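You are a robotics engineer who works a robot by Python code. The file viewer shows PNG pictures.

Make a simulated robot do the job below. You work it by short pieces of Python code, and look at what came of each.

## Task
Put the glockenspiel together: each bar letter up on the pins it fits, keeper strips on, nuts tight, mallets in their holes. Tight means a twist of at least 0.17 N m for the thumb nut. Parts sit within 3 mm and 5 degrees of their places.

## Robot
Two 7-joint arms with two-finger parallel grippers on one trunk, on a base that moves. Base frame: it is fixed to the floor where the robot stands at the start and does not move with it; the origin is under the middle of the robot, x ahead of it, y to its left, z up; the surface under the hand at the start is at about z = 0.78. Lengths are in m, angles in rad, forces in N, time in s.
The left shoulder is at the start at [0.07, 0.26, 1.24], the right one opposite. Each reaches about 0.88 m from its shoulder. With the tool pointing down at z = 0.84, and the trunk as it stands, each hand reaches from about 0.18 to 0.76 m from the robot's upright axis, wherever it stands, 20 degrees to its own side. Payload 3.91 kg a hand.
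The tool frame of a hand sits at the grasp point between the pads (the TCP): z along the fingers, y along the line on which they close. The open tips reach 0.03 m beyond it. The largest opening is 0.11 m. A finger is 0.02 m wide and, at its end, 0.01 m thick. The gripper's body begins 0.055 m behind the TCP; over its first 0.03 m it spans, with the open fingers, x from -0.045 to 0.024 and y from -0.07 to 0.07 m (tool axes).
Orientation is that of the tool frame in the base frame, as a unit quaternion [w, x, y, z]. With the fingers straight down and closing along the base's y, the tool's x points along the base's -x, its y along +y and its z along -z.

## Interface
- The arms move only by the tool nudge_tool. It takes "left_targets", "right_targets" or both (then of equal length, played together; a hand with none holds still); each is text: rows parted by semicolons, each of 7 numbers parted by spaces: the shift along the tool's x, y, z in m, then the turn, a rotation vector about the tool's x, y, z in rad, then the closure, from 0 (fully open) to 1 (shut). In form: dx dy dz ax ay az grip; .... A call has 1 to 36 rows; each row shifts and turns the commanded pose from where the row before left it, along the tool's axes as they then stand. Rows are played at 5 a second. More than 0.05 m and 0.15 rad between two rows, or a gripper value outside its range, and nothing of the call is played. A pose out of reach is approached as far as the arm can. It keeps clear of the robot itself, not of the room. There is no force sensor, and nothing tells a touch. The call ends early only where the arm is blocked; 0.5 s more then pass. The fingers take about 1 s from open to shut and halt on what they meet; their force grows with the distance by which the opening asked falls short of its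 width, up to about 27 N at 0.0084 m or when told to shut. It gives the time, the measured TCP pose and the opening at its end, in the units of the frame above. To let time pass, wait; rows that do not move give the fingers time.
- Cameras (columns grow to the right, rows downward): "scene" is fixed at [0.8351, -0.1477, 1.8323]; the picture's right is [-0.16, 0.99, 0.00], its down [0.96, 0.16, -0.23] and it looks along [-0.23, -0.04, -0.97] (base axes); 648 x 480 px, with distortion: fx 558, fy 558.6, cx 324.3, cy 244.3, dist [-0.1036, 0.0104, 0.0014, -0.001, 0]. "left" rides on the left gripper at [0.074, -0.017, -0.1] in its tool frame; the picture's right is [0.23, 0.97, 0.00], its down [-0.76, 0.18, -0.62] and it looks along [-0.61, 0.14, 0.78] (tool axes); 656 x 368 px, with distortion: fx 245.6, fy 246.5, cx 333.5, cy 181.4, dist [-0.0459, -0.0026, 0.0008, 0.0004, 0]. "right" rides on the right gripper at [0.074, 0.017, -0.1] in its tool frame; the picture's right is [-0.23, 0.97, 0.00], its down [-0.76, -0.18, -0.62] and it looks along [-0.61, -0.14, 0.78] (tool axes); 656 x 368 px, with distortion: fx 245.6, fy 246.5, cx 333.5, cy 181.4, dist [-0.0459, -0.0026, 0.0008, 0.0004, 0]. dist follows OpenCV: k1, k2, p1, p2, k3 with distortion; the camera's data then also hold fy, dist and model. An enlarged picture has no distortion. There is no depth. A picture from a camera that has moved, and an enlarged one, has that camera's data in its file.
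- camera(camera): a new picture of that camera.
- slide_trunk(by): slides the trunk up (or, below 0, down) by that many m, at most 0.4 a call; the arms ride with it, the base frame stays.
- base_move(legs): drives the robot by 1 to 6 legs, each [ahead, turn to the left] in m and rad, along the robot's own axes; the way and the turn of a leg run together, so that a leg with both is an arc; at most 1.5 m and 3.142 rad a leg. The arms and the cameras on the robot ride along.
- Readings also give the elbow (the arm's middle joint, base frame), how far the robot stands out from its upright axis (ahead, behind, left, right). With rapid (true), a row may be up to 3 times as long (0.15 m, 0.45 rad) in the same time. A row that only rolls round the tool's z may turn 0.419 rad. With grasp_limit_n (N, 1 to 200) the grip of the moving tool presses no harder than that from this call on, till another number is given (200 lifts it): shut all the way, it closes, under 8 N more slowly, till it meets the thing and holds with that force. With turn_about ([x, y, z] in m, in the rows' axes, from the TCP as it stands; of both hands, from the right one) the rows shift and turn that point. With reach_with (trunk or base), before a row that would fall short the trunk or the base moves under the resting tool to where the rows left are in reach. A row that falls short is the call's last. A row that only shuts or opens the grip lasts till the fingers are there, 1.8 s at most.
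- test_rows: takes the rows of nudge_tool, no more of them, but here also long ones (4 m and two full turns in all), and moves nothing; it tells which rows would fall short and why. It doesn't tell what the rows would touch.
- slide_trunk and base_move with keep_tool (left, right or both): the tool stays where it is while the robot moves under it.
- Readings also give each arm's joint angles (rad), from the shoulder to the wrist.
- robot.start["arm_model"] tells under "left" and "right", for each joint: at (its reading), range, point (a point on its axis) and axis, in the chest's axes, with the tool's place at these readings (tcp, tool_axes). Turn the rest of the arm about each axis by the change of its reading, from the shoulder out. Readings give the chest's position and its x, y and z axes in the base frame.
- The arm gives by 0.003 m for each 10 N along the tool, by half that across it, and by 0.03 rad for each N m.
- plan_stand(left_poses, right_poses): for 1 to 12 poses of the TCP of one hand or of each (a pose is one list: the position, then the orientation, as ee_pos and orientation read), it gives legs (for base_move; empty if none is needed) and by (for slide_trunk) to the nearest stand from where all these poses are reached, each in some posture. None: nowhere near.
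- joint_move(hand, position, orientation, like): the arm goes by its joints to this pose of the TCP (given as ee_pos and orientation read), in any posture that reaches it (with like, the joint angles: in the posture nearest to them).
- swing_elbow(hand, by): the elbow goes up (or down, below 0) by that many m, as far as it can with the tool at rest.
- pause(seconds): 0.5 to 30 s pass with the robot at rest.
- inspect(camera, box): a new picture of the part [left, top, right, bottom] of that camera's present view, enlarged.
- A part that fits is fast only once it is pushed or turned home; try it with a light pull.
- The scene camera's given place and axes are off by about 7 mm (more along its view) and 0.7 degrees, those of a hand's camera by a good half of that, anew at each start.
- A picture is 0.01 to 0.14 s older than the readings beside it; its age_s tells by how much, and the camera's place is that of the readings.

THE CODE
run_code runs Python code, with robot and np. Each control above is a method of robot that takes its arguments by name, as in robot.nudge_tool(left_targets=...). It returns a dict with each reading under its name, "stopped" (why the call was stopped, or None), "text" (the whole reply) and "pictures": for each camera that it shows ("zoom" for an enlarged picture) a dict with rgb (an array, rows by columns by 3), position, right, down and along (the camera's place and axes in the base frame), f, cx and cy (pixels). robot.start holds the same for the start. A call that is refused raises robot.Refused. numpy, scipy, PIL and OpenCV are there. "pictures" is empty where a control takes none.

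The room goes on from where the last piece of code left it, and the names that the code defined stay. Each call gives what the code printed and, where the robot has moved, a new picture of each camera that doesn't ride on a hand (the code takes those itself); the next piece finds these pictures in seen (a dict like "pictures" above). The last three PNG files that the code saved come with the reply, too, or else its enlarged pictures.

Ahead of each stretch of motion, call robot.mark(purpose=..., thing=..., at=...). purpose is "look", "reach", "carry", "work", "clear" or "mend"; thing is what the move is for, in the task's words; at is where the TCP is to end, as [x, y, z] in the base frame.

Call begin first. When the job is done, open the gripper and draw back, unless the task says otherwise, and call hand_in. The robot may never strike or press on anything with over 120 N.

Request:
begin()

```text
The code runs in /workdir/runs/start0.
time_s: 0.0
left_ee_pos: [0.5894, 0.0283, 1.0912]
left_orientation: [-0.001, 0.0, 1.0, 0.0]
left_grip_width: 0.1099
left_joint angles: [1.922, -0.063, -1.859, 1.098, -1.459, 0.45, 2.705]
left_elbow: [0.4247, 0.2078, 1.3611]
right_ee_pos: [0.4681, -0.3602, 1.0496]
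right_orientation: [0.0, 0.001, 1.0, 0.0]
right_grip_width: 0.1099
right_joint angles: [1.983, 0.897, -1.904, 2.0, -1.459, 0.227, 2.644]
right_elbow: [0.3111, -0.5381, 1.332]
trunk travel left (down, up): [-0.75, 0.19]
robot x, y, heading: [-0.003, -0.0004, -0.001]
stands out: [0.64, 0.284, 0.323, 0.613]
chest position: [0.0001, -0.0008, 1.2403]
chest axes: [[1.0, 0.0, -0.0002], [0.0, 1.0, 0.0002], [0.0002, -0.0002, 1.0]]
at 0 s; pictures: scene
```

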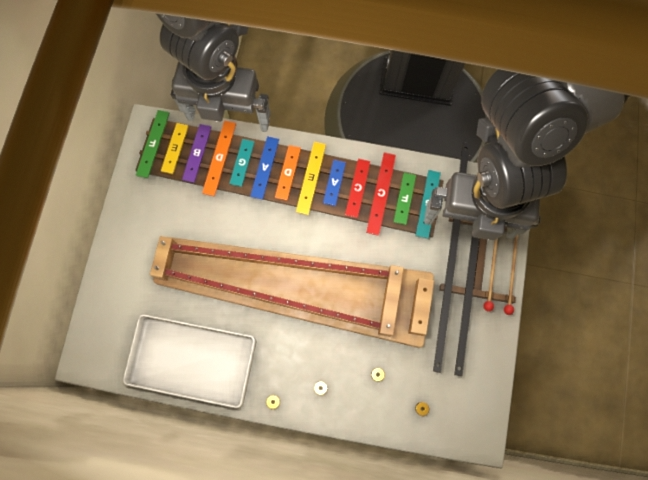

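```python
import json
s=robot.start
print({k:(v if k not in('pictures',) else None) for k,v in s.items()})
p=s['pictures']['scene']
print({k:v for k,v in p.items() if k!='rgb'})
from PIL import Image
def save(name,rgb,scale=1):
    im=Image.fromarray(np.asarray(rgb).astype(np.uint8))
    if scale!=1: im=im.resize((int(im.width*scale),int(im.height*scale)),Image.LANCZOS)
    im.save(name)
z=robot.inspect(camera='scene',box=[120,90,290,220])
print(z['text'])
print({k:(v if k!='rgb' else v.shape) for k,v in z['pictures']['zoom'].items()})
z2=robot.inspect(camera='scene',box=[280,120,450,250])
z3=robot.inspect(camera='scene',box=[350,220,540,430])
```

```text
{'stopped': None, 'text': 'time_s: 0.0\nleft_ee_pos: [0.5894, 0.0283, 1.0912]\nleft_orientation: [-0.001, 0.0, 1.0, 0.0]\nleft_grip_width: 0.1099\nleft_joint angles: [1.922, -0.063, -1.859, 1.098, -1.459, 0.45, 2.705]\nleft_elbow: [0.4247, 0.2078, 1.3611]\nright_ee_pos: [0.4681, -0.3602, 1.0496]\nright_orientation: [0.0, 0.001, 1.0, 0.0]\nright_grip_width: 0.1099\nright_joint angles: [1.983, 0.897, -1.904, 2.0, -1.459, 0.227, 2.644]\nright_elbow: [0.3111, -0.5381, 1.332]\ntrunk travel left (down, up): [-0.75, 0.19]\nrobot x, y, heading: [-0.003, -0.0004, -0.001]\nstands out: [0.64, 0.284, 0.323, 0.613]\nchest position: [0.0001, -0.0008, 1.2403]\nchest axes: [[1.0, 0.0, -0.0002], [0.0, 1.0, 0.0002], [0.0002, -0.0002, 1.0]]', 'time_s': 0.0, 'left_ee_pos': [0.5894, 0.0283, 1.0912], 'left_orientation': [-0.001, 0.0, 1.0, 0.0], 'left_grip_width': 0.1099, 'left_joint angles': [1.922, -0.063, -1.859, 1.098, -1.459, 0.45, 2.705], 'left_elbow': [0.4247, 0.2078, 1.3611], 'right_ee_pos': [0.4681, -0.3602, 1.0496], 'right_orientation': [0.0, 0.001, 1.0, 0.0], 'right_grip_width': 0.1099, 'right_joint angles': [1.983, 0.897, -1.904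, 2.0, -1.459, 0.227, 2.644], 'right_elbow': [0.3111, -0.5381, 1.332], 'trunk travel left (down, up)': [-0.75, 0.19], 'robot x, y, heading': [-0.003, -0.0004, -0.001], 'stands out': [0.64, 0.284, 0.323, 0.613], 'chest position': [0.0001, -0.0008, 1.2403], 'chest axes': [[1.0, 0.0, -0.0002], [0.0, 1.0, 0.0002], [0.0002, -0.0002, 1.0]], 'pictures': None, 'arm_model': {'left': {'at': [1.92108, -0.06301, -1.85825, 1.09781, -1.45997, 0.45082, 2.70578], 'range': [[-1.15192, 2.96706], [-0.40143, 2.56563], [-2.56563, 2.56563], [0.03491, 2.51327], [-1.46608, 1.46608], [-2.00713, 2.00713], [-3.00197, 3.00197]], 'point': [[0.0698, 0.188, 0.0001], [0.0698, 0.2604, 0.0], [0.1762, 0.2532, 0.0389], [0.4257, 0.2069, 0.1208], [0.5585, 0.0143, 0.1113], [0.5891, 0.0285, 0.0415], [0.5891, 0.0285, -0.0135]], 'axis': [[0.0, -1.0, 0.0002], [-0.3434, 0.0002, 0.9392], [-0.9373, 0.0629, -0.3427], [0.3461, 0.2828, -0.8946], [-0.8159, -0.38, -0.4358], [-0.422, 0.9066, -0.0003], [-0.0002, 0.0003, 1.0]], 'slides': [False, False, False, False, False, False, False], 'tcp': [0.5892, 0.0285, -0.1485], 'tool_axes': [[-1.0, 0.0001, -0.0002], [0.0001, 1.0, -0.0003], [0.0002, -0.0003, -1.0]]}, 'right': {'at': [1.98217, 0.8978, -1.90485, 2.00015, -1.45997, 0.22672, 2.64348], 'range': [[-1.15192, 2.96706], [-0.40143, 2.56563], [-2.56563, 2.56563], [0.03491, 2.51327], [-1.46608, 1.46608], [-2.00713, 2.00713], [-3.00197, 3.00197]], 'point': [[0.0698, -0.1876, 0.0001], [0.0698, -0.2599, 0.0001], [0.1346, -0.3487, 0.0285], [0.311, -0.5375, 0.0944], [0.4529, -0.3522, 0.0762], [0.4682, -0.3606, 0.0007], [0.4682, -0.3606, -0.0543]], 'axis': [[0.0, -1.0, 0.0002], [0.4001, -0.0002, -0.9165], [0.5712, -0.782, 0.2495], [-0.143, 0.2045, 0.9684], [0.8558, -0.4659, 0.2248], [0.4783, 0.8782, -0.0006], [-0.0002, -0.0006, -1.0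]], 'slides': [False, False, False, False, False, False, False], 'tcp': [0.4681, -0.3607, -0.1893], 'tool_axes': [[-1.0, 0.0006, 0.0002], [0.0006, 1.0, -0.0006], [-0.0002, -0.0006, -1.0]]}}}
{'position': array([ 0.8351, -0.1477,  1.8323]), 'right': array([-0.1605,  0.987 ,  0.    ]), 'down': array([ 0.9605,  0.1562, -0.2304]), 'along': array([-0.2274, -0.037 , -0.9731]), 'f': 558.0, 'cx': 324.3, 'cy': 244.3, 'fy': 558.6, 'dist': array([-0.1036,  0.0104,  0.0014, -0.001 ,  0.    ]), 'model': 'radial', 'age_s': 0.034}
3.60 times; it has an f, cx and cy of its own
{'position': array([ 0.8351, -0.1477,  1.8323]), 'right': array([-0.1605,  0.987 ,  0.    ]), 'down': array([ 0.9605,  0.1562, -0.2304]), 'along': array([-0.2274, -0.037 , -0.9731]), 'f': 2009.9, 'cx': 761.9, 'cy': 568.5, 'age_s': 0.034, 'rgb': (481, 648, 3)}
at 0 s; pictures: 002_zoom.png, 003_zoom.png, 004_zoom.png
```

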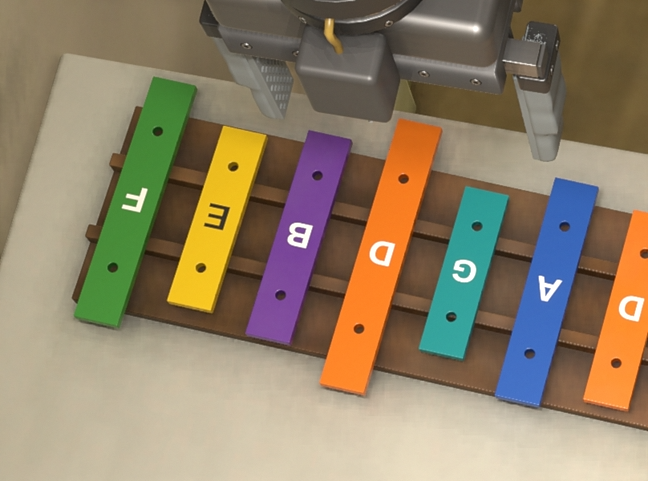

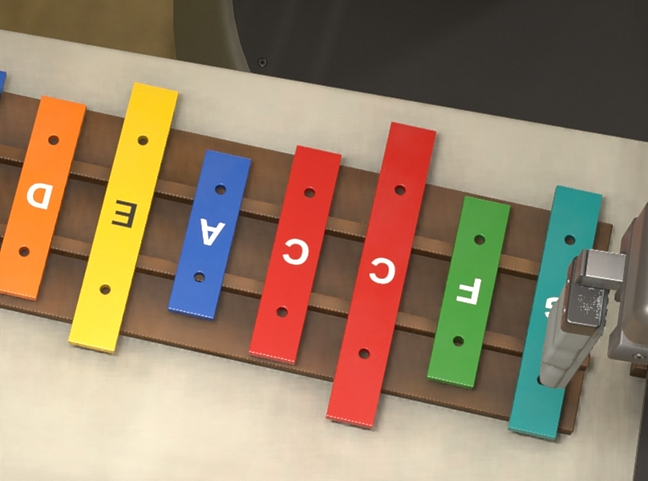

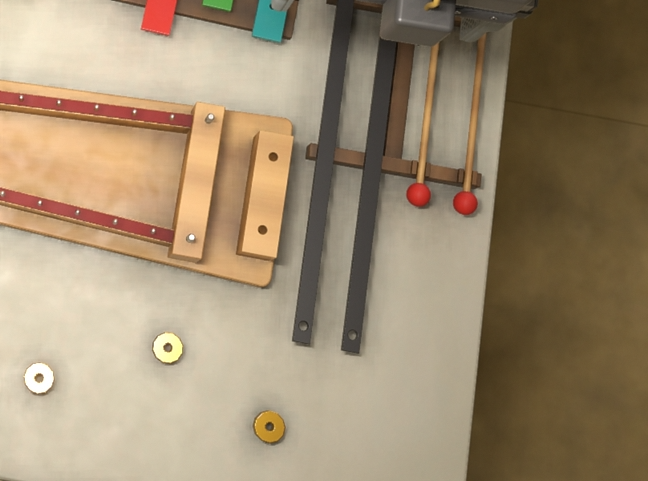

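```python
z4=robot.inspect(camera='scene',box=[145,225,255,310])
z5=robot.inspect(camera='scene',box=[240,240,350,330])
z6=robot.inspect(camera='scene',box=[335,255,445,350])
```

```text
at 0 s; pictures: 005_zoom.png, 006_zoom.png, 007_zoom.png
```

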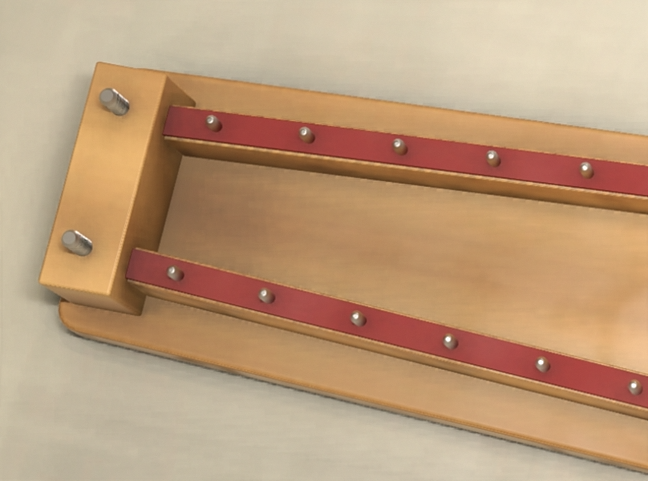

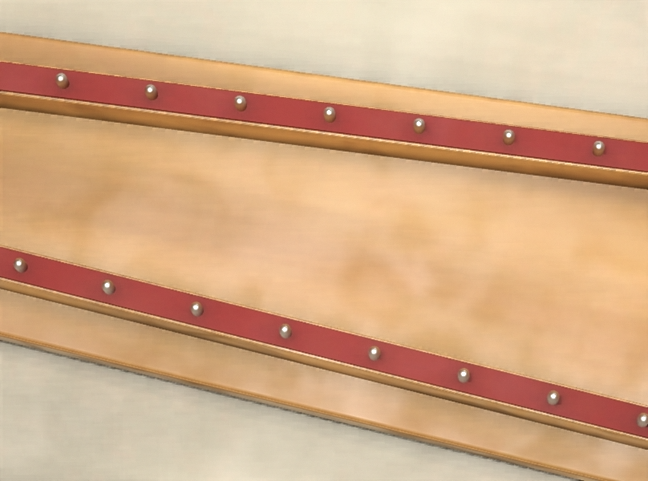

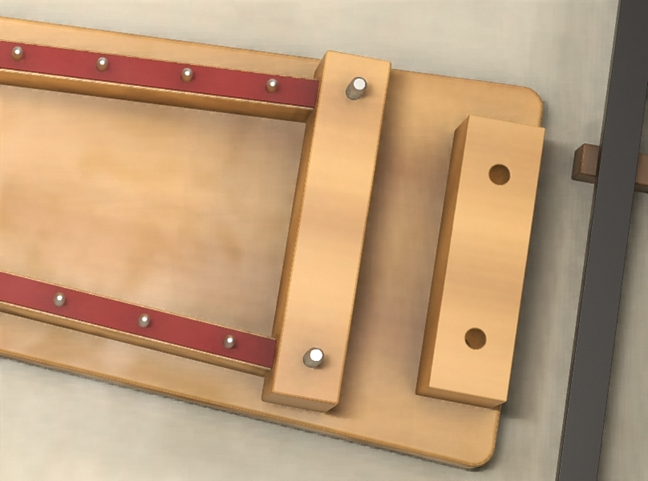

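```python
cl=robot.camera(camera='left'); cr=robot.camera(camera='right')
print(cl['text']); 
for c,n in((cl,'left'),(cr,'right')):
    print({k:(v if k!='rgb' else v.shape) for k,v in c['pictures'][n].items()})
save('l.png',cl['pictures']['left']['rgb'],2);save('r.png',cr['pictures']['right']['rgb'],2)
```

```text
taken
{'position': array([0.5158, 0.0109, 1.1934]), 'right': array([-2.277e-01,  9.738e-01, -3.000e-04]), 'down': array([0.7619, 0.1783, 0.6226]), 'along': array([ 0.6062,  0.1415, -0.7826]), 'f': 245.6, 'cx': 333.5, 'cy': 181.4, 'fy': 246.5, 'dist': array([-0.0459, -0.0026,  0.0008,  0.0004,  0.    ]), 'model': 'radial', 'age_s': 0.045, 'rgb': (368, 656, 3)}
{'position': array([ 0.3952, -0.3437,  1.1494]), 'right': array([ 2.282e-01,  9.736e-01, -3.000e-04]), 'down': array([ 0.7624, -0.1785,  0.622 ]), 'along': array([ 0.6055, -0.1422, -0.783 ]), 'f': 245.6, 'cx': 333.5, 'cy': 181.4, 'fy': 246.5, 'dist': array([-0.0459, -0.0026,  0.0008,  0.0004,  0.    ]), 'model': 'radial', 'age_s': 0.022, 'rgb': (368, 656, 3)}
at 0 s; pictures: l.png, r.png
```

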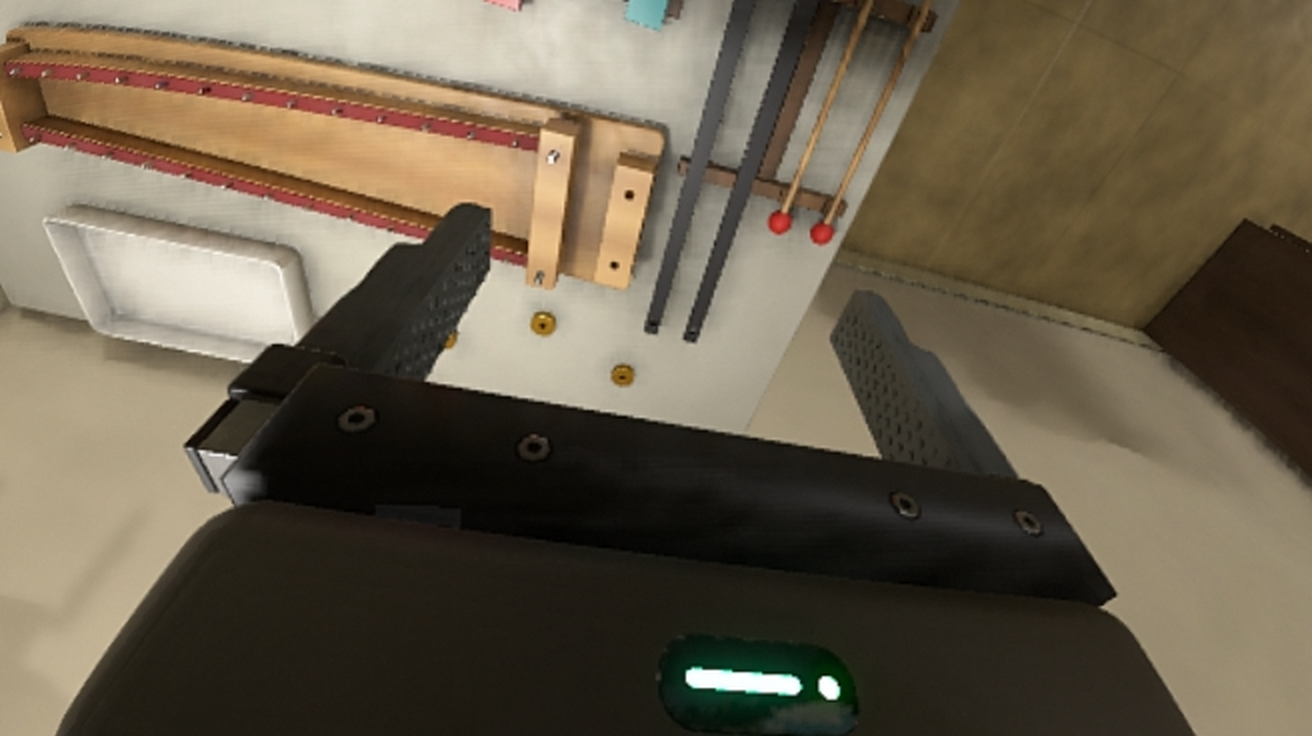

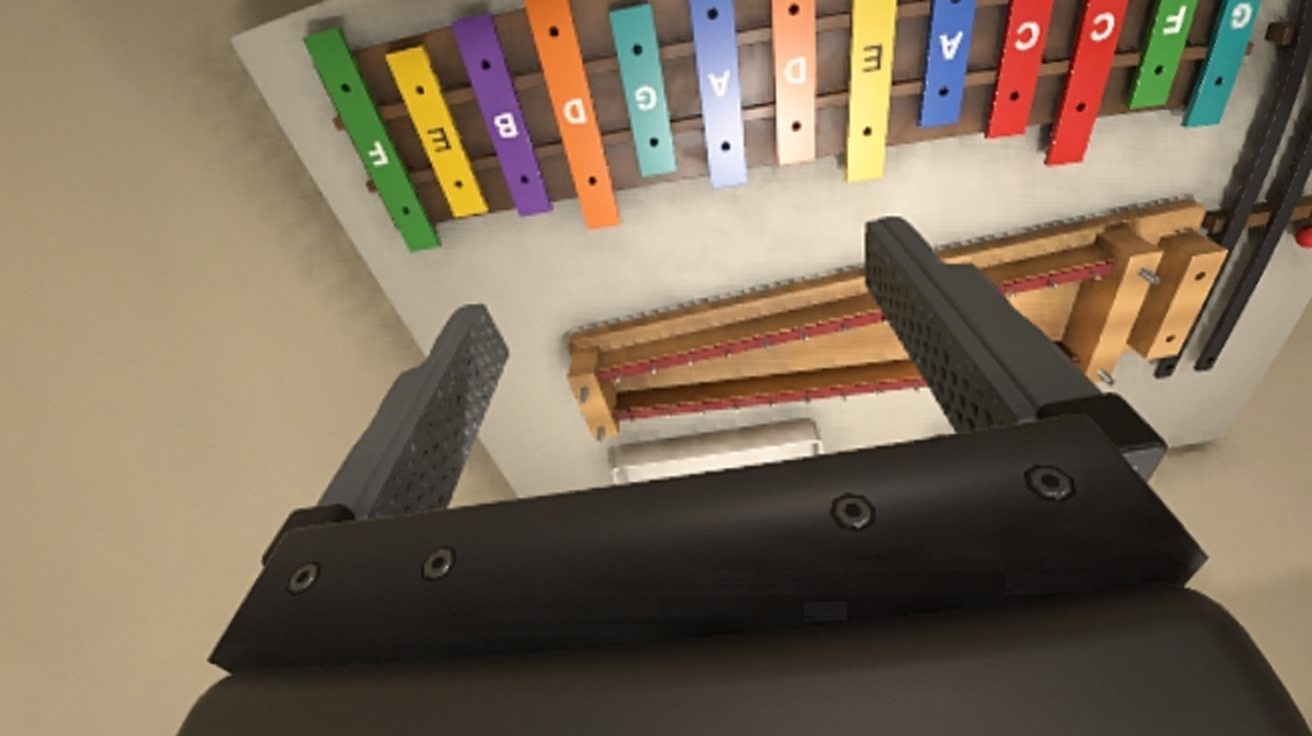

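```python
import cv2, time, os, pickle, glob
from scipy.spatial.transform import Rotation as Rot
print(os.getcwd(), os.listdir('.'))
t=time.time()
z=robot.inspect(camera='scene',box=[100,100,208,180]); print(z['text'],{k:(v if k!='rgb' else v.shape) for k,v in z['pictures']['zoom'].items()},time.time()-t)
z=robot.inspect(camera='left',box=[100,50,209,111]); print(z['text'],{k:(v if k!='rgb' else v.shape) for k,v in z['pictures']['zoom'].items()},time.time()-t)
z=robot.inspect(camera='right',box=[273,60,382,121]); print(z['text'],{k:(v if k!='rgb' else v.shape) for k,v in z['pictures']['zoom'].items()},time.time()-t)
```

```text
/workdir/runs/start0 ['now.json', '.link', 'r.png', '.new', '.mark', '.shown', 'l.png', 'printed.txt', 'pics']
5.75 times; it has an f, cx and cy of its own {'position': array([ 0.8351, -0.1477,  1.8323]), 'right': array([-0.1605,  0.987 ,  0.    ]), 'down': array([ 0.9605,  0.1562, -0.2304]), 'along': array([-0.2274, -0.037 , -0.9731]), 'f': 3207.9, 'cx': 1320.4, 'cy': 851.5, 'age_s': 0.034, 'rgb': (481, 648, 3)} 1.180189847946167
5.27 times; it has an f, cx and cy of its own {'position': array([0.5158, 0.0109, 1.1934]), 'right': array([-2.277e-01,  9.738e-01, -3.000e-04]), 'down': array([0.7619, 0.1783, 0.6226]), 'along': array([ 0.6062,  0.1415, -0.7826]), 'f': 1295.2, 'cx': 1324.4, 'cy': 746.7, 'age_s': 0.045, 'rgb': (373, 656, 3)} 1.94557523727417
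5.93 times; it has an f, cx and cy of its own {'position': array([ 0.3952, -0.3437,  1.1494]), 'right': array([ 2.282e-01,  9.736e-01, -3.000e-04]), 'down': array([ 0.7624, -0.1785,  0.622 ]), 'along': array([ 0.6055, -0.1422, -0.783 ]), 'f': 1456.5, 'cx': 364.6, 'cy': 730.2, 'age_s': 0.022, 'rgb': (373, 656, 3)} 2.631481170654297
at 0 s; pictures: 010_zoom.png, 011_zoom.png, 012_zoom.png
```

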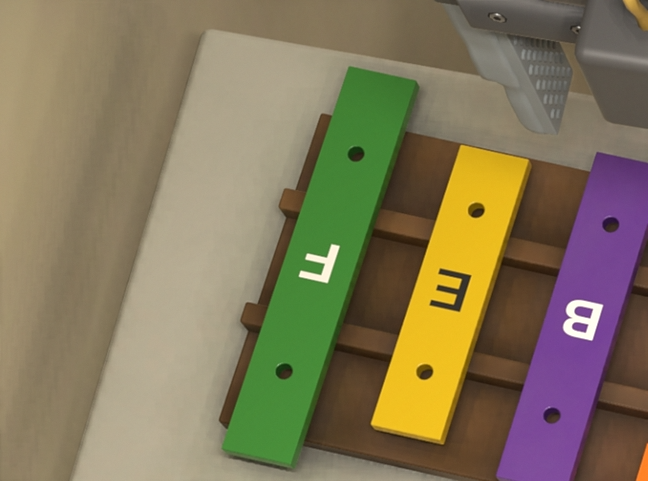

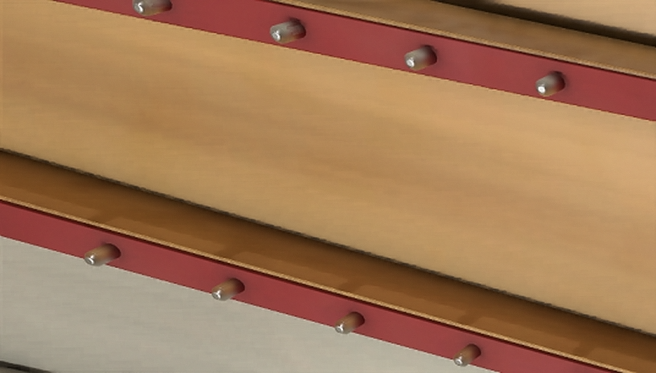

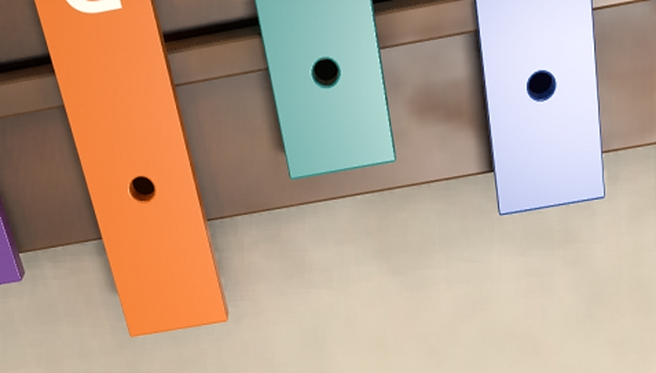

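```python
lib='''
import numpy as np, cv2, time, os, pickle
from PIL import Image
from scipy.spatial.transform import Rotation as Rot
def save(name,rgb,scale=1):
    im=Image.fromarray(np.asarray(rgb).astype(np.uint8))
    if scale!=1: im=im.resize((int(im.width*scale),int(im.height*scale)),Image.LANCZOS)
    im.save(name)
def orthon(R):
    u,s,vt=np.linalg.svd(R); return u@vt
def camR(p):
    return orthon(np.stack([p['right'],p['down'],p['along']],1))
def mosaic(robot,cam,box,F=None,tile=None):
    """undistorted pinhole mosaic; returns dict like a picture"""
    W,H=(648,480) if cam=='scene' else (656,368)
    if tile is None: tile=(108,80) if cam=='scene' else (109,61)
    f0=558 if cam=='scene' else 245.6
    if F is None: F=f0*W/tile[0]
    l,t,r,b=box
    nx=max(1,int(np.ceil((r-l-tile[0])/(tile[0]*0.92)))+1); ny=max(1,int(np.ceil((b-t-tile[1])/(tile[1]*0.92)))+1)
    xs=np.linspace(l,max(l,r-tile[0]),nx); ys=np.linspace(t,max(t,b-tile[1]),ny)
    T=[]
    for y in ys:
        for x in xs:
            x=int(min(round(x),W-tile[0])); y=int(min(round(y),H-tile[1]))
            T.append(robot.inspect(camera=cam,box=[x,y,x+tile[0],y+tile[1]])['pictures']['zoom'])
    u0=min((0-p['cx'])/p['f'] for p in T);u1=max((p['rgb'].shape[1]-p['cx'])/p['f'] for p in T)
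    v0=min((0-p['cy'])/p['f'] for p in T);v1=max((p['rgb'].shape[0]-p['cy'])/p['f'] for p in T)
    cx=-u0*F;cy=-v0*F;w=int((u1-u0)*F);h=int((v1-v0)*F)
    acc=np.zeros((h,w,3),np.float32);wt=np.zeros((h,w),np.float32)
    for p in T:
        s=F/p['f'];M=np.array([[s,0,cx-s*p['cx']],[0,s,cy-s*p['cy']]])
        hh,ww=p['rgb'].shape[:2]
        m=np.minimum(np.minimum(np.arange(ww),np.arange(ww)[::-1])[None,:],np.minimum(np.arange(hh),np.arange(hh)[::-1])[:,None]).astype(np.float32)
        m=np.minimum(m,20)
        mm=cv2.warpAffine(m,M,(w,h))
        acc+=cv2.warpAffine(p['rgb'].astype(np.float32),M,(w,h),flags=cv2.INTER_CUBIC,borderMode=cv2.BORDER_REPLICATE)*mm[...,None]; wt+=mm
    out=dict(T[0]);out.update(rgb=np.clip(acc/np.maximum(wt,1e-6)[...,None],0,255).astype(np.uint8),f=F,cx=cx,cy=cy)
    return out
'''
open('lib1.py','w').write(lib); exec(lib)
t=time.time()
MS=mosaic(robot,'scene',[110,95,545,425]); print(MS['rgb'].shape,time.time()-t)
save('ms.png',MS['rgb'],0.6)
```

```text
(2034, 2681, 3) 39.42979049682617
at 0 s; pictures: ms.png
```

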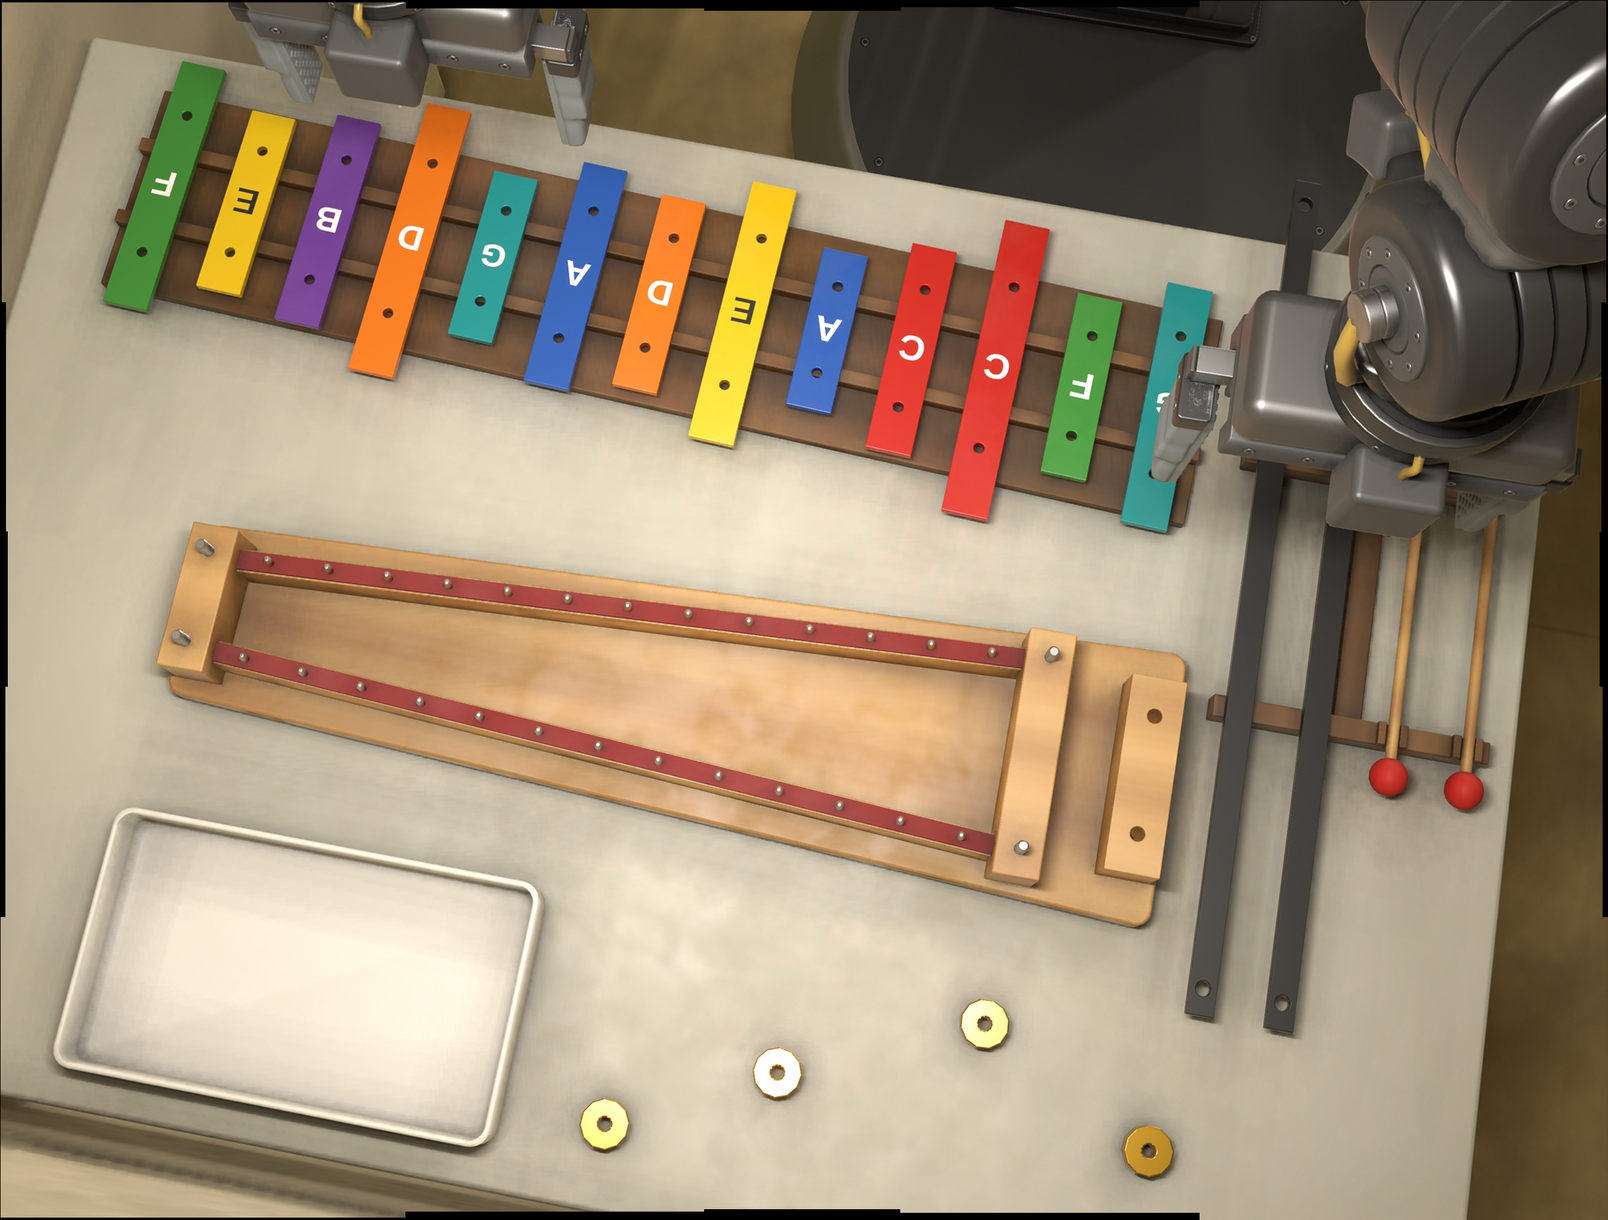

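```python
t=time.time()
ML=mosaic(robot,'left',[0,0,480,200]); print(ML['rgb'].shape,time.time()-t)
MR=mosaic(robot,'right',[140,0,656,225]); print(MR['rgb'].shape,time.time()-t)
pickle.dump((MS,ML,MR),open('m0.pkl','wb'))
save('ml.png',ML['rgb'],0.6);save('mr.png',MR['rgb'],0.6)
```

```text
(1601, 3558, 3) 36.81855654716492
(1677, 3656, 3) 77.90830612182617
at 0 s; pictures: none, as the robot has not moved
```

View /workdir/runs/start0/ml.png

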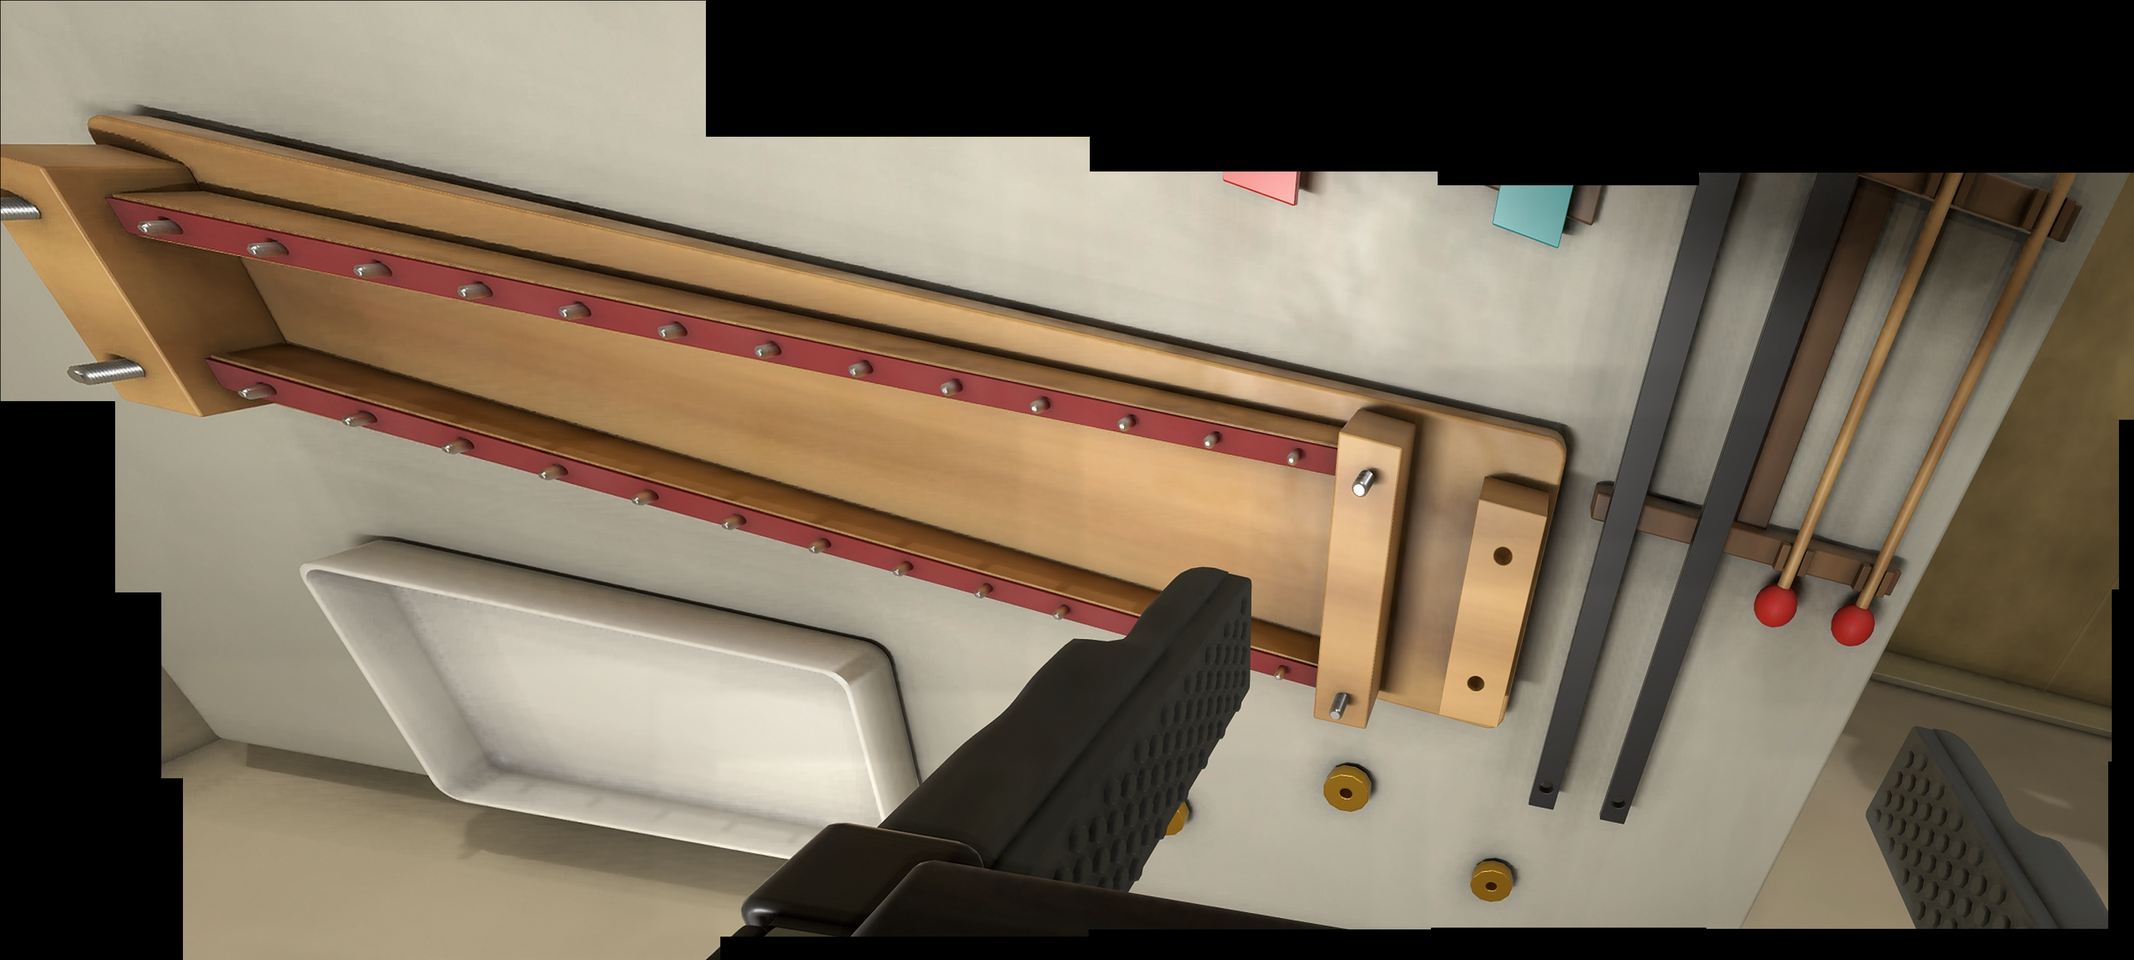

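View /workdir/runs/start0/mr.png

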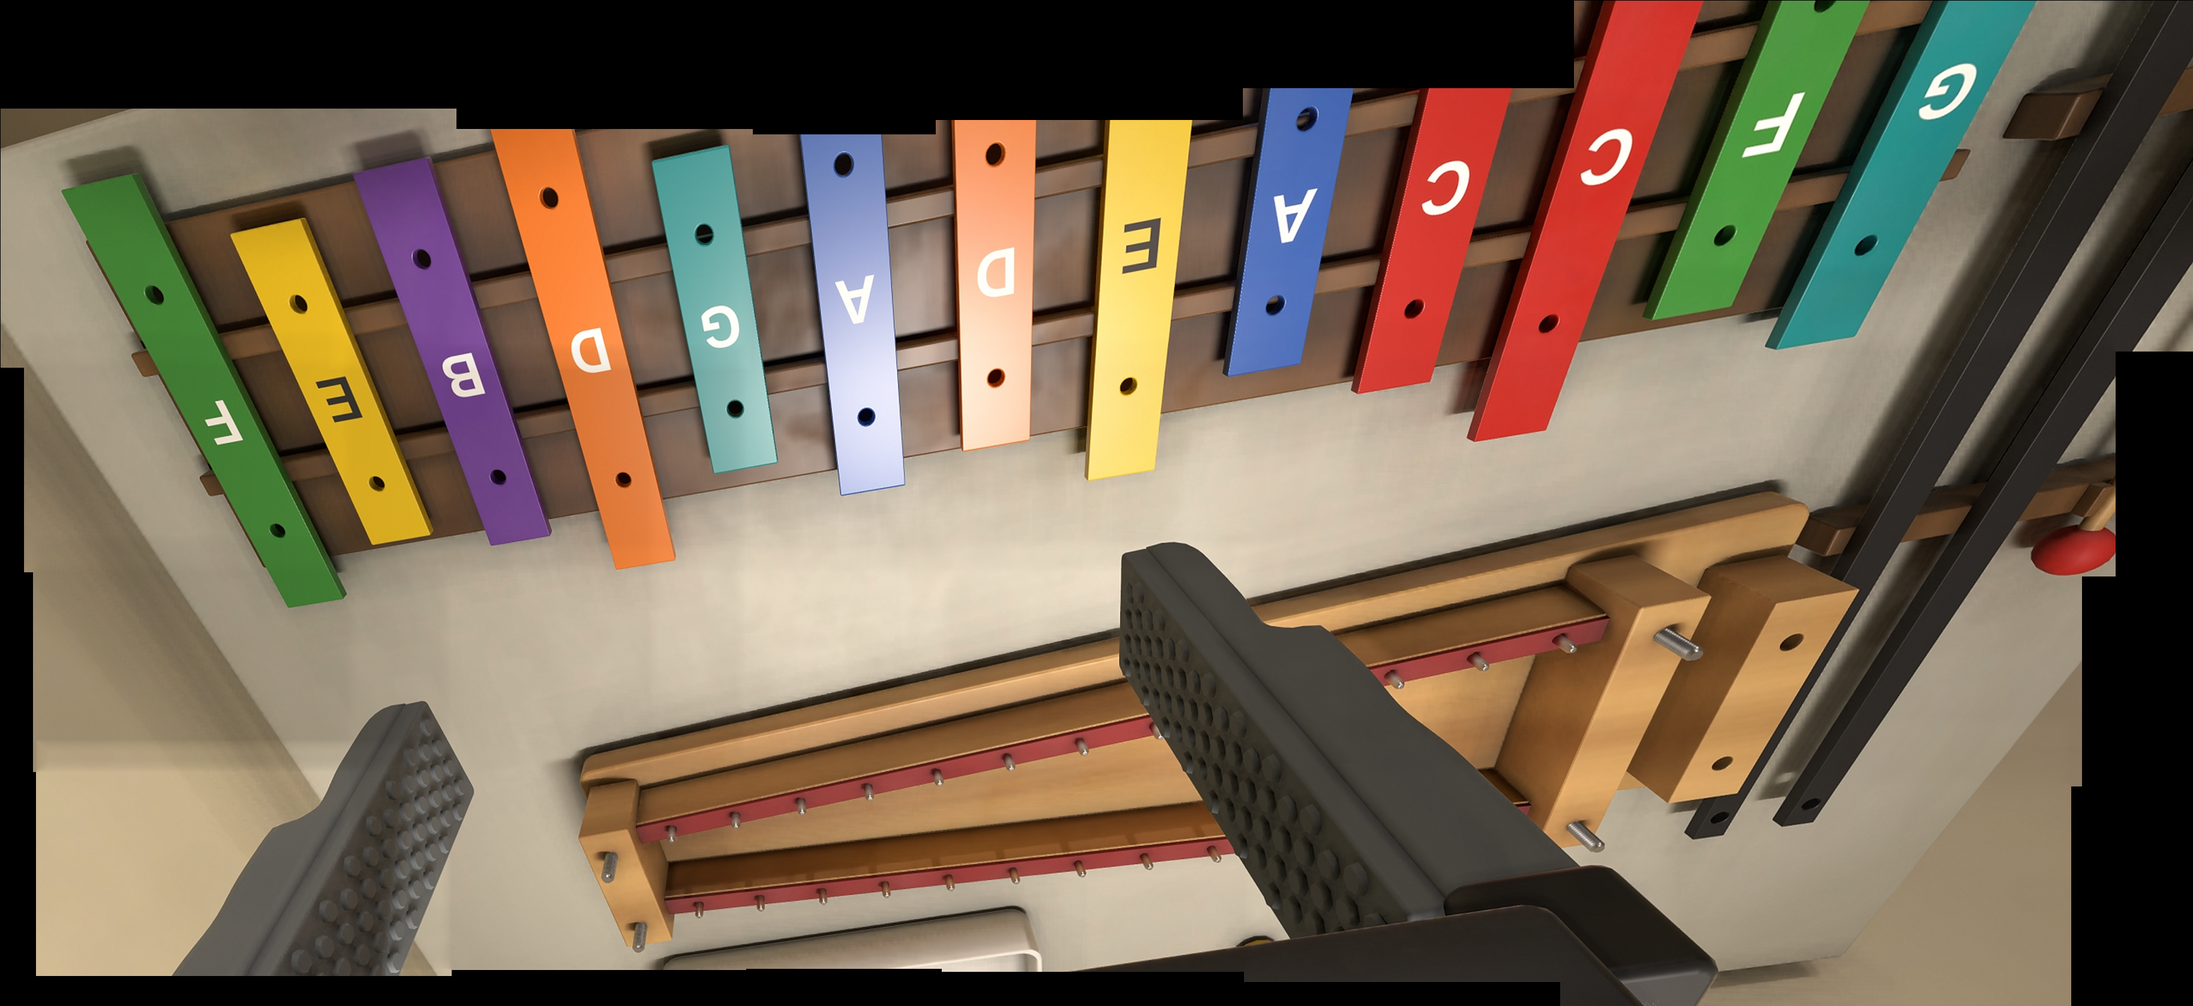

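```python
lib2='''
from scipy.optimize import least_squares
from scipy import ndimage as ndi
def V(p,dp=None):
    """view from a picture; dp: 6 corrections in camera axes (shift, rotvec)"""
    R=camR(p);t=np.array(p['position'],float)
    if dp is not None:
        t=t+R@dp[:3];R=R@Rot.from_rotvec(dp[3:]).as_matrix()
    return dict(R=R,t=t,f=p['f'],cx=p['cx'],cy=p['cy'],rgb=p.get('rgb'))
def proj(v,P):
    Q=(np.asarray(P,float)-v['t'])@v['R']
    return np.stack([v['f']*Q[...,0]/Q[...,2]+v['cx'],v['f']*Q[...,1]/Q[...,2]+v['cy']],-1)
def ray(v,uv):
    uv=np.asarray(uv,float)
    d=np.stack([(uv[...,0]-v['cx'])/v['f'],(uv[...,1]-v['cy'])/v['f'],np.ones(uv.shape[:-1])],-1)@v['R'].T
    return d/np.linalg.norm(d,axis=-1,keepdims=True)
def onz(v,uv,z):
    d=ray(v,uv);return v['t']+d*((z-v['t'][2])/d[...,2])[...,None]
def tri(vs,uvs):
    A=np.zeros((3,3));b=np.zeros(3)
    for v,uv in zip(vs,uvs):
        d=ray(v,uv);M=np.eye(3)-np.outer(d,d);A+=M;b+=M@v['t']
    return np.linalg.solve(A,b)
def samp(img,uv):
    uv=np.asarray(uv,np.float32);sh=uv.shape[:-1];u=uv.reshape(-1,sh[-1],2)
    o=cv2.remap(img,np.ascontiguousarray(u[...,0]),np.ascontiguousarray(u[...,1]),cv2.INTER_LINEAR,borderMode=cv2.BORDER_CONSTANT)
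    return o.reshape(sh+(-1,))
def fimg(v,sig=0.8):
    if 'fi' not in v: v['fi']=cv2.GaussianBlur(v['rgb'].astype(np.float32),(0,0),sig)
    return v['fi']
def edges(v,uv,n,k,mode='max',thr=0.35):
    """search along normals n (outward); returns offsets, strength"""
    s=np.arange(-k,k+0.01,0.5)
    pr=samp(fimg(v),uv[:,None,:]+s[None,:,None]*n[:,None,:])
    g=np.linalg.norm(pr[:,2:]-pr[:,:-2],axis=-1);s=s[1:-1]
    g[(pr.sum(-1)<1).any(1)]=0
    off=np.zeros(len(uv));st=np.zeros(len(uv))
    for i in range(len(uv)):
        gi=g[i];pk=np.where((gi[1:-1]>=gi[:-2])&(gi[1:-1]>gi[2:])&(gi[1:-1]>thr*gi.max()))[0]+1
        if len(pk)==0: continue
        j={'max':pk[np.argmax(gi[pk])],'outer':pk[-1],'inner':pk[0],'near':pk[np.argmin(abs(s[pk]))]}[mode]
        den=gi[j-1]-2*gi[j]+gi[j+1]
        off[i]=s[j]+(0.25*(gi[j-1]-gi[j+1])/den if den<0 else 0);st[i]=gi[j]
    return off,st
def fitcircle(v,c,r,k=8,mode='outer',fixr=False,N=48,thr=0.3,Rm=np.eye(3)):
    """circle in the plane through c (normal Rm[:,2]); returns centre, radius, rms in px"""
    c=np.array(c,float);a=np.linspace(0,2*np.pi,N,endpoint=False);E=np.stack([np.cos(a),np.sin(a),0*a],1)@Rm.T
    for kk in (k,max(3,k/2),3):
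        uv=proj(v,c+r*E);tg=np.roll(uv,-1,0)-np.roll(uv,1,0);n=np.stack([tg[:,1],-tg[:,0]],1);n/=np.linalg.norm(n,axis=1,keepdims=True)
        if (n*(uv-uv.mean(0))).sum()<0:n=-n
        off,st=edges(v,uv,n,kk,mode,thr);q=uv+off[:,None]*n;ok=st>2.5
        if ok.sum()<8: return c,r,99
        f=lambda x:((proj(v,c+Rm@np.r_[x[:2],0]*1e-3+(r+(0 if fixr else x[2]*1e-3))*E)-q)*n).sum(1)[ok]
        o=least_squares(f,np.zeros(3),loss='cauchy',f_scale=0.5)
        c=c+Rm@np.r_[o.x[:2],0]*1e-3;r=r+(0 if fixr else o.x[2]*1e-3)
    return c,r,float(np.median(abs(o.fun))*1.48)
def crops(items,name,size=160,zoom=2,cols=6):
    """items: (view, centre uv, overlay points)"""
    out=[]
    for v,c,pts in items:
        x0=int(round(c[0]-size/2));y0=int(round(c[1]-size/2))
        M=np.array([[zoom,0,-x0*zoom],[0,zoom,-y0*zoom]],float)
        im=cv2.warpAffine(v['rgb'],M,(int(size*zoom),int(size*zoom)),flags=cv2.INTER_CUBIC)
        if pts is not None:
            for p in np.asarray(pts).reshape(-1,2):
                q=(p-[x0,y0])*zoom
                if abs(q).max()<1e4: cv2.circle(im,(int(round(q[0])),int(round(q[1]))),1,(0,255,255),-1)
        out.append(im)
    cols=min(cols,len(out))
    while len(out)%cols: out.append(out[0]*0)
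    save(name,np.vstack([np.hstack(out[i:i+cols]) for i in range(0,len(out),cols)]))
def circ(c,r,N=24,Rm=np.eye(3)):
    a=np.linspace(0,2*np.pi,N,endpoint=False);return np.asarray(c)+r*np.stack([np.cos(a),np.sin(a),0*a],1)@Rm.T
'''
open('lib2.py','w').write(lib2); exec(lib2)
np.set_printoptions(precision=4,suppress=True,linewidth=160)
print({k:v for k,v in cl.items() if k not in('pictures',)})
names=['F4','E5','B4','D4','G5','A4','D5','E4','A5','C5','C4','F5','G4']
S=[(187,116),(142,252),(262,151),(230,252),(346,160),(309,279),(432,163),(388,313),(506,211),(480,301),(594,211),(558,338),(674,238),(645,348),(761,238),(724,384),(837,286),(817,373),(925,289),(898,407),(1014,287),(979,448),(1092,335),(1071,435),(1181,336),None]
Rr=[(154,295),(277,530),(298,303),(377,483),(422,259),(498,477),(549,197),(624,479),(704,234),(735,408),(843,164),(866,416),(995,154),(996,377),None,(1128,386),(1306,119),(1275,305),None,(1414,308),None,(1548,323),None,(1724,235),None,(1865,245)]
obs={}
for i in range(26):
    obs[names[i//2]+'nf'[i%2]]={k:np.array(u)/0.6 for k,u in (('S',S[i]),('R',Rr[i])) if u is not None}
def add(n,**k): obs[n]={a:np.array(b)/0.6 for a,b in k.items()}
add('mh0',S=(1154,716),L=(1502,555),R=(1791,642));add('mh1',S=(1137,834),L=(1475,683),R=(1722,763))
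add('st0f',S=(1202,988),L=(1546,789),R=(1719,818));add('st1f',S=(1282,1003),L=(1618,804),R=(1810,804))
add('nut2',S=(985,1023),L=(1346,793));add('nut3',S=(1149,1151),L=(1491,886))
add('sLn',S=(1054,653),L=(1360,489),R=(1694,652));add('sLf',S=(1022,847),L=(1335,712),R=(1597,844))
add('sRn',S=(202,545),R=(607,877));add('sRf',S=(177,636),L=(80,374),R=(638,947))
add('ball0',S=(1388,777),L=(1775,606),R=(2073,550));add('ball1',S=(1463,791),L=(1852,625))
VS={'S':V(MS),'L':V(ML),'R':V(MR)}
for n,o in obs.items():
    if len(o)>1:
        P=tri([VS[k] for k in o],list(o.values()));print(n,P,[np.round(proj(VS[k],P)-o[k]) for k in o])
```

```text
{'stopped': None, 'text': 'taken', 'taken': ''}
F4n [ 0.3977 -0.5623  0.7927] [array([-1., -1.]), array([3., 0.])]
F4f [ 0.4824 -0.5664  0.7954] [array([1., 0.]), array([-1.,  0.])]
E5n [ 0.4114 -0.516   0.7909] [array([1., 0.]), array([-1.,  0.])]
E5f [ 0.4745 -0.5183  0.7947] [array([2., 1.]), array([-3.,  0.])]
B4n [ 0.4091 -0.4678  0.7907] [array([3., 1.]), array([-5.,  1.])]
B4f [ 0.4832 -0.4711  0.7954] [array([4., 1.]), array([-6.,  1.])]
D4n [ 0.4028 -0.4193  0.7904] [array([5., 1.]), array([-8.,  4.])]
D4f [ 0.4954 -0.4237  0.7957] [array([6., 1.]), array([-8.,  3.])]
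G5n [ 0.4249 -0.3719  0.7931] [array([ 7., -1.]), array([-10.,   7.])]
G5f [ 0.4802 -0.3751  0.796 ] [array([ 7., -0.]), array([-9.,  5.])]
A4n [ 0.4172 -0.3232  0.7951] [array([ 8., -3.]), array([-12.,  11.])]
A4f [ 0.4942 -0.3283  0.7975] [array([ 9., -2.]), array([-11.,   8.])]
D5n [ 0.4261 -0.2762  0.798 ] [array([ 9., -5.]), array([-14.,  16.])]
D5f [ 0.4919 -0.2804  0.7984] [array([10., -3.]), array([-13.,  11.])]
E4f [ 0.5056 -0.2345  0.8009] [array([10., -5.]), array([-15.,  12.])]
A5n [ 0.4398 -0.1833  0.802 ] [array([10., -8.]), array([-21.,  23.])]
A5f [ 0.4908 -0.186   0.8012] [array([10., -7.]), array([-18.,  17.])]
C5f [ 0.5027 -0.14    0.8023] [array([11., -8.]), array([-21.,  18.])]
C4f [ 0.5182 -0.094   0.8027] [array([11., -9.]), array([-24.,  19.])]
F5f [ 0.5031 -0.0467  0.8038] [array([ 11., -10.]), array([-29.,  23.])]
mh0 [0.6507 0.0118 0.8318] [array([ 15., -12.]), array([-6., 12.]), array([-26.,   2.])]
mh1 [0.7109 0.0106 0.8313] [array([ 15., -11.]), array([-4., 11.]), array([-24.,   0.])]
st0f [0.7788 0.0572 0.8017] [array([ 17., -10.]), array([-4.,  7.]), array([-22.,   1.])]
st1f [0.7794 0.0974 0.8015] [array([ 16., -11.]), array([-3.,  7.]), array([-23.,   2.])]
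nut2 [ 0.8169 -0.0493  0.7815] [array([4., 2.]), array([-4., -2.])]
nut3 [0.8655 0.0411 0.7817] [array([6., 2.]), array([-4., -2.])]
sLn [ 0.6312 -0.044   0.8517] [array([ 15., -12.]), array([-6., 13.]), array([-26.,   2.])]
sLf [ 0.7285 -0.0466  0.8506] [array([ 16., -11.]), array([-3., 12.]), array([-24.,  -0.])]
sRn [ 0.6494 -0.4764  0.8503] [array([5., 2.]), array([-5.,  2.])]
sRf [ 0.6949 -0.4777  0.8498] [array([ 8., -4.]), array([ 8., 20.]), array([-9., -5.])]
ball0 [0.6564 0.1394 0.7999] [array([ 15., -14.]), array([-5.,  9.]), array([-32.,   7.])]
ball1 [0.6594 0.1814 0.7856] [array([ 9., -1.]), array([-10.,  -1.])]
at 0 s; pictures: none, as the robot has not moved
```

```python
zg={n:(0.797 if n[0].isupper() else {'mh':0.831,'st':0.801,'nu':0.785,'sL':0.851,'sR':0.851,'ba':0.79}[n[:2]]) for n in obs}
rg={n:(0.003 if n[0].isupper() else {'mh':0.0037,'st':0.004,'nu':0.004,'sL':0.0025,'sR':0.0025,'ba':0.01}[n[:2]]) for n in obs}
items=[];obs2={}
for n,o in obs.items():
    obs2[n]={}
    if n[:2] in('ba','sL','sR'): continue
    for k,u in o.items():
        v=VS[k];c,r,e=fitcircle(v,onz(v,u,zg[n]),rg[n],k=6)
        obs2[n][k]=proj(v,c);items.append((v,proj(v,c),proj(v,circ(c,r,16))))
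        print(n,k,round(r*1e3,2),round(e,2),end=' | ')
crops(items,'c.png',size=60,zoom=2.5,cols=10)
```

```text
F4n S 2.85 0.13 | F4n R 2.94 0.23 | F4f S 2.86 0.09 | F4f R 2.91 0.2 | E5n S 2.84 0.11 | E5n R 2.93 0.14 | E5f S 2.84 0.1 | E5f R 2.93 0.18 | B4n S 2.85 0.14 | B4n R 2.97 0.35 | B4f S 2.88 0.16 | B4f R 2.97 0.24 | D4n S 2.85 0.14 | D4n R 2.96 0.27 | D4f S 2.86 0.08 | D4f R 2.97 0.26 | G5n S 2.87 0.21 | G5n R 3.09 0.35 | G5f S 2.85 0.18 | G5f R 3.16 0.27 | A4n S 2.86 0.14 | A4n R 3.24 0.49 | A4f S 2.88 0.14 | A4f R 3.3 0.12 | D5n S 2.85 0.11 | D5n R 3.05 0.27 | D5f S 2.85 0.09 | D5f R 3.19 0.26 | E4n S 2.84 0.11 | E4f S 2.85 0.12 | E4f R 3.01 0.34 | A5n S 2.88 0.15 | A5n R 3.03 0.27 | A5f S 2.91 0.12 | A5f R 3.04 0.3 | C5n S 2.86 0.13 | C5f S 2.91 0.19 | C5f R 3.01 0.31 | C4n S 2.88 0.18 | C4f S 2.91 0.16 | C4f R 2.97 0.29 | F5n S 2.88 0.12 | F5f S 2.89 0.1 | F5f R 2.96 0.19 | G4n S 2.87 0.16 | G4f R 2.98 0.13 | mh0 S 3.82 0.13 | mh0 L 3.85 0.11 | mh0 R 3.82 0.12 | mh1 S 3.82 0.12 | mh1 L 3.81 0.18 | mh1 R 3.78 0.18 | st0f S 4.25 0.34 | st0f L 4.08 0.34 | st0f R 3.81 0.3 | st1f S 4.09 0.33 | st1f L 4.15 1.06 | st1f R 3.74 0.42 | nut2 S 3.92 0.19 | nut2 L 3.38 0.11 | nut3 S 4.19 0.48 | nut3 L 3.37 0.25 |
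at 0 s; pictures: c.png
```

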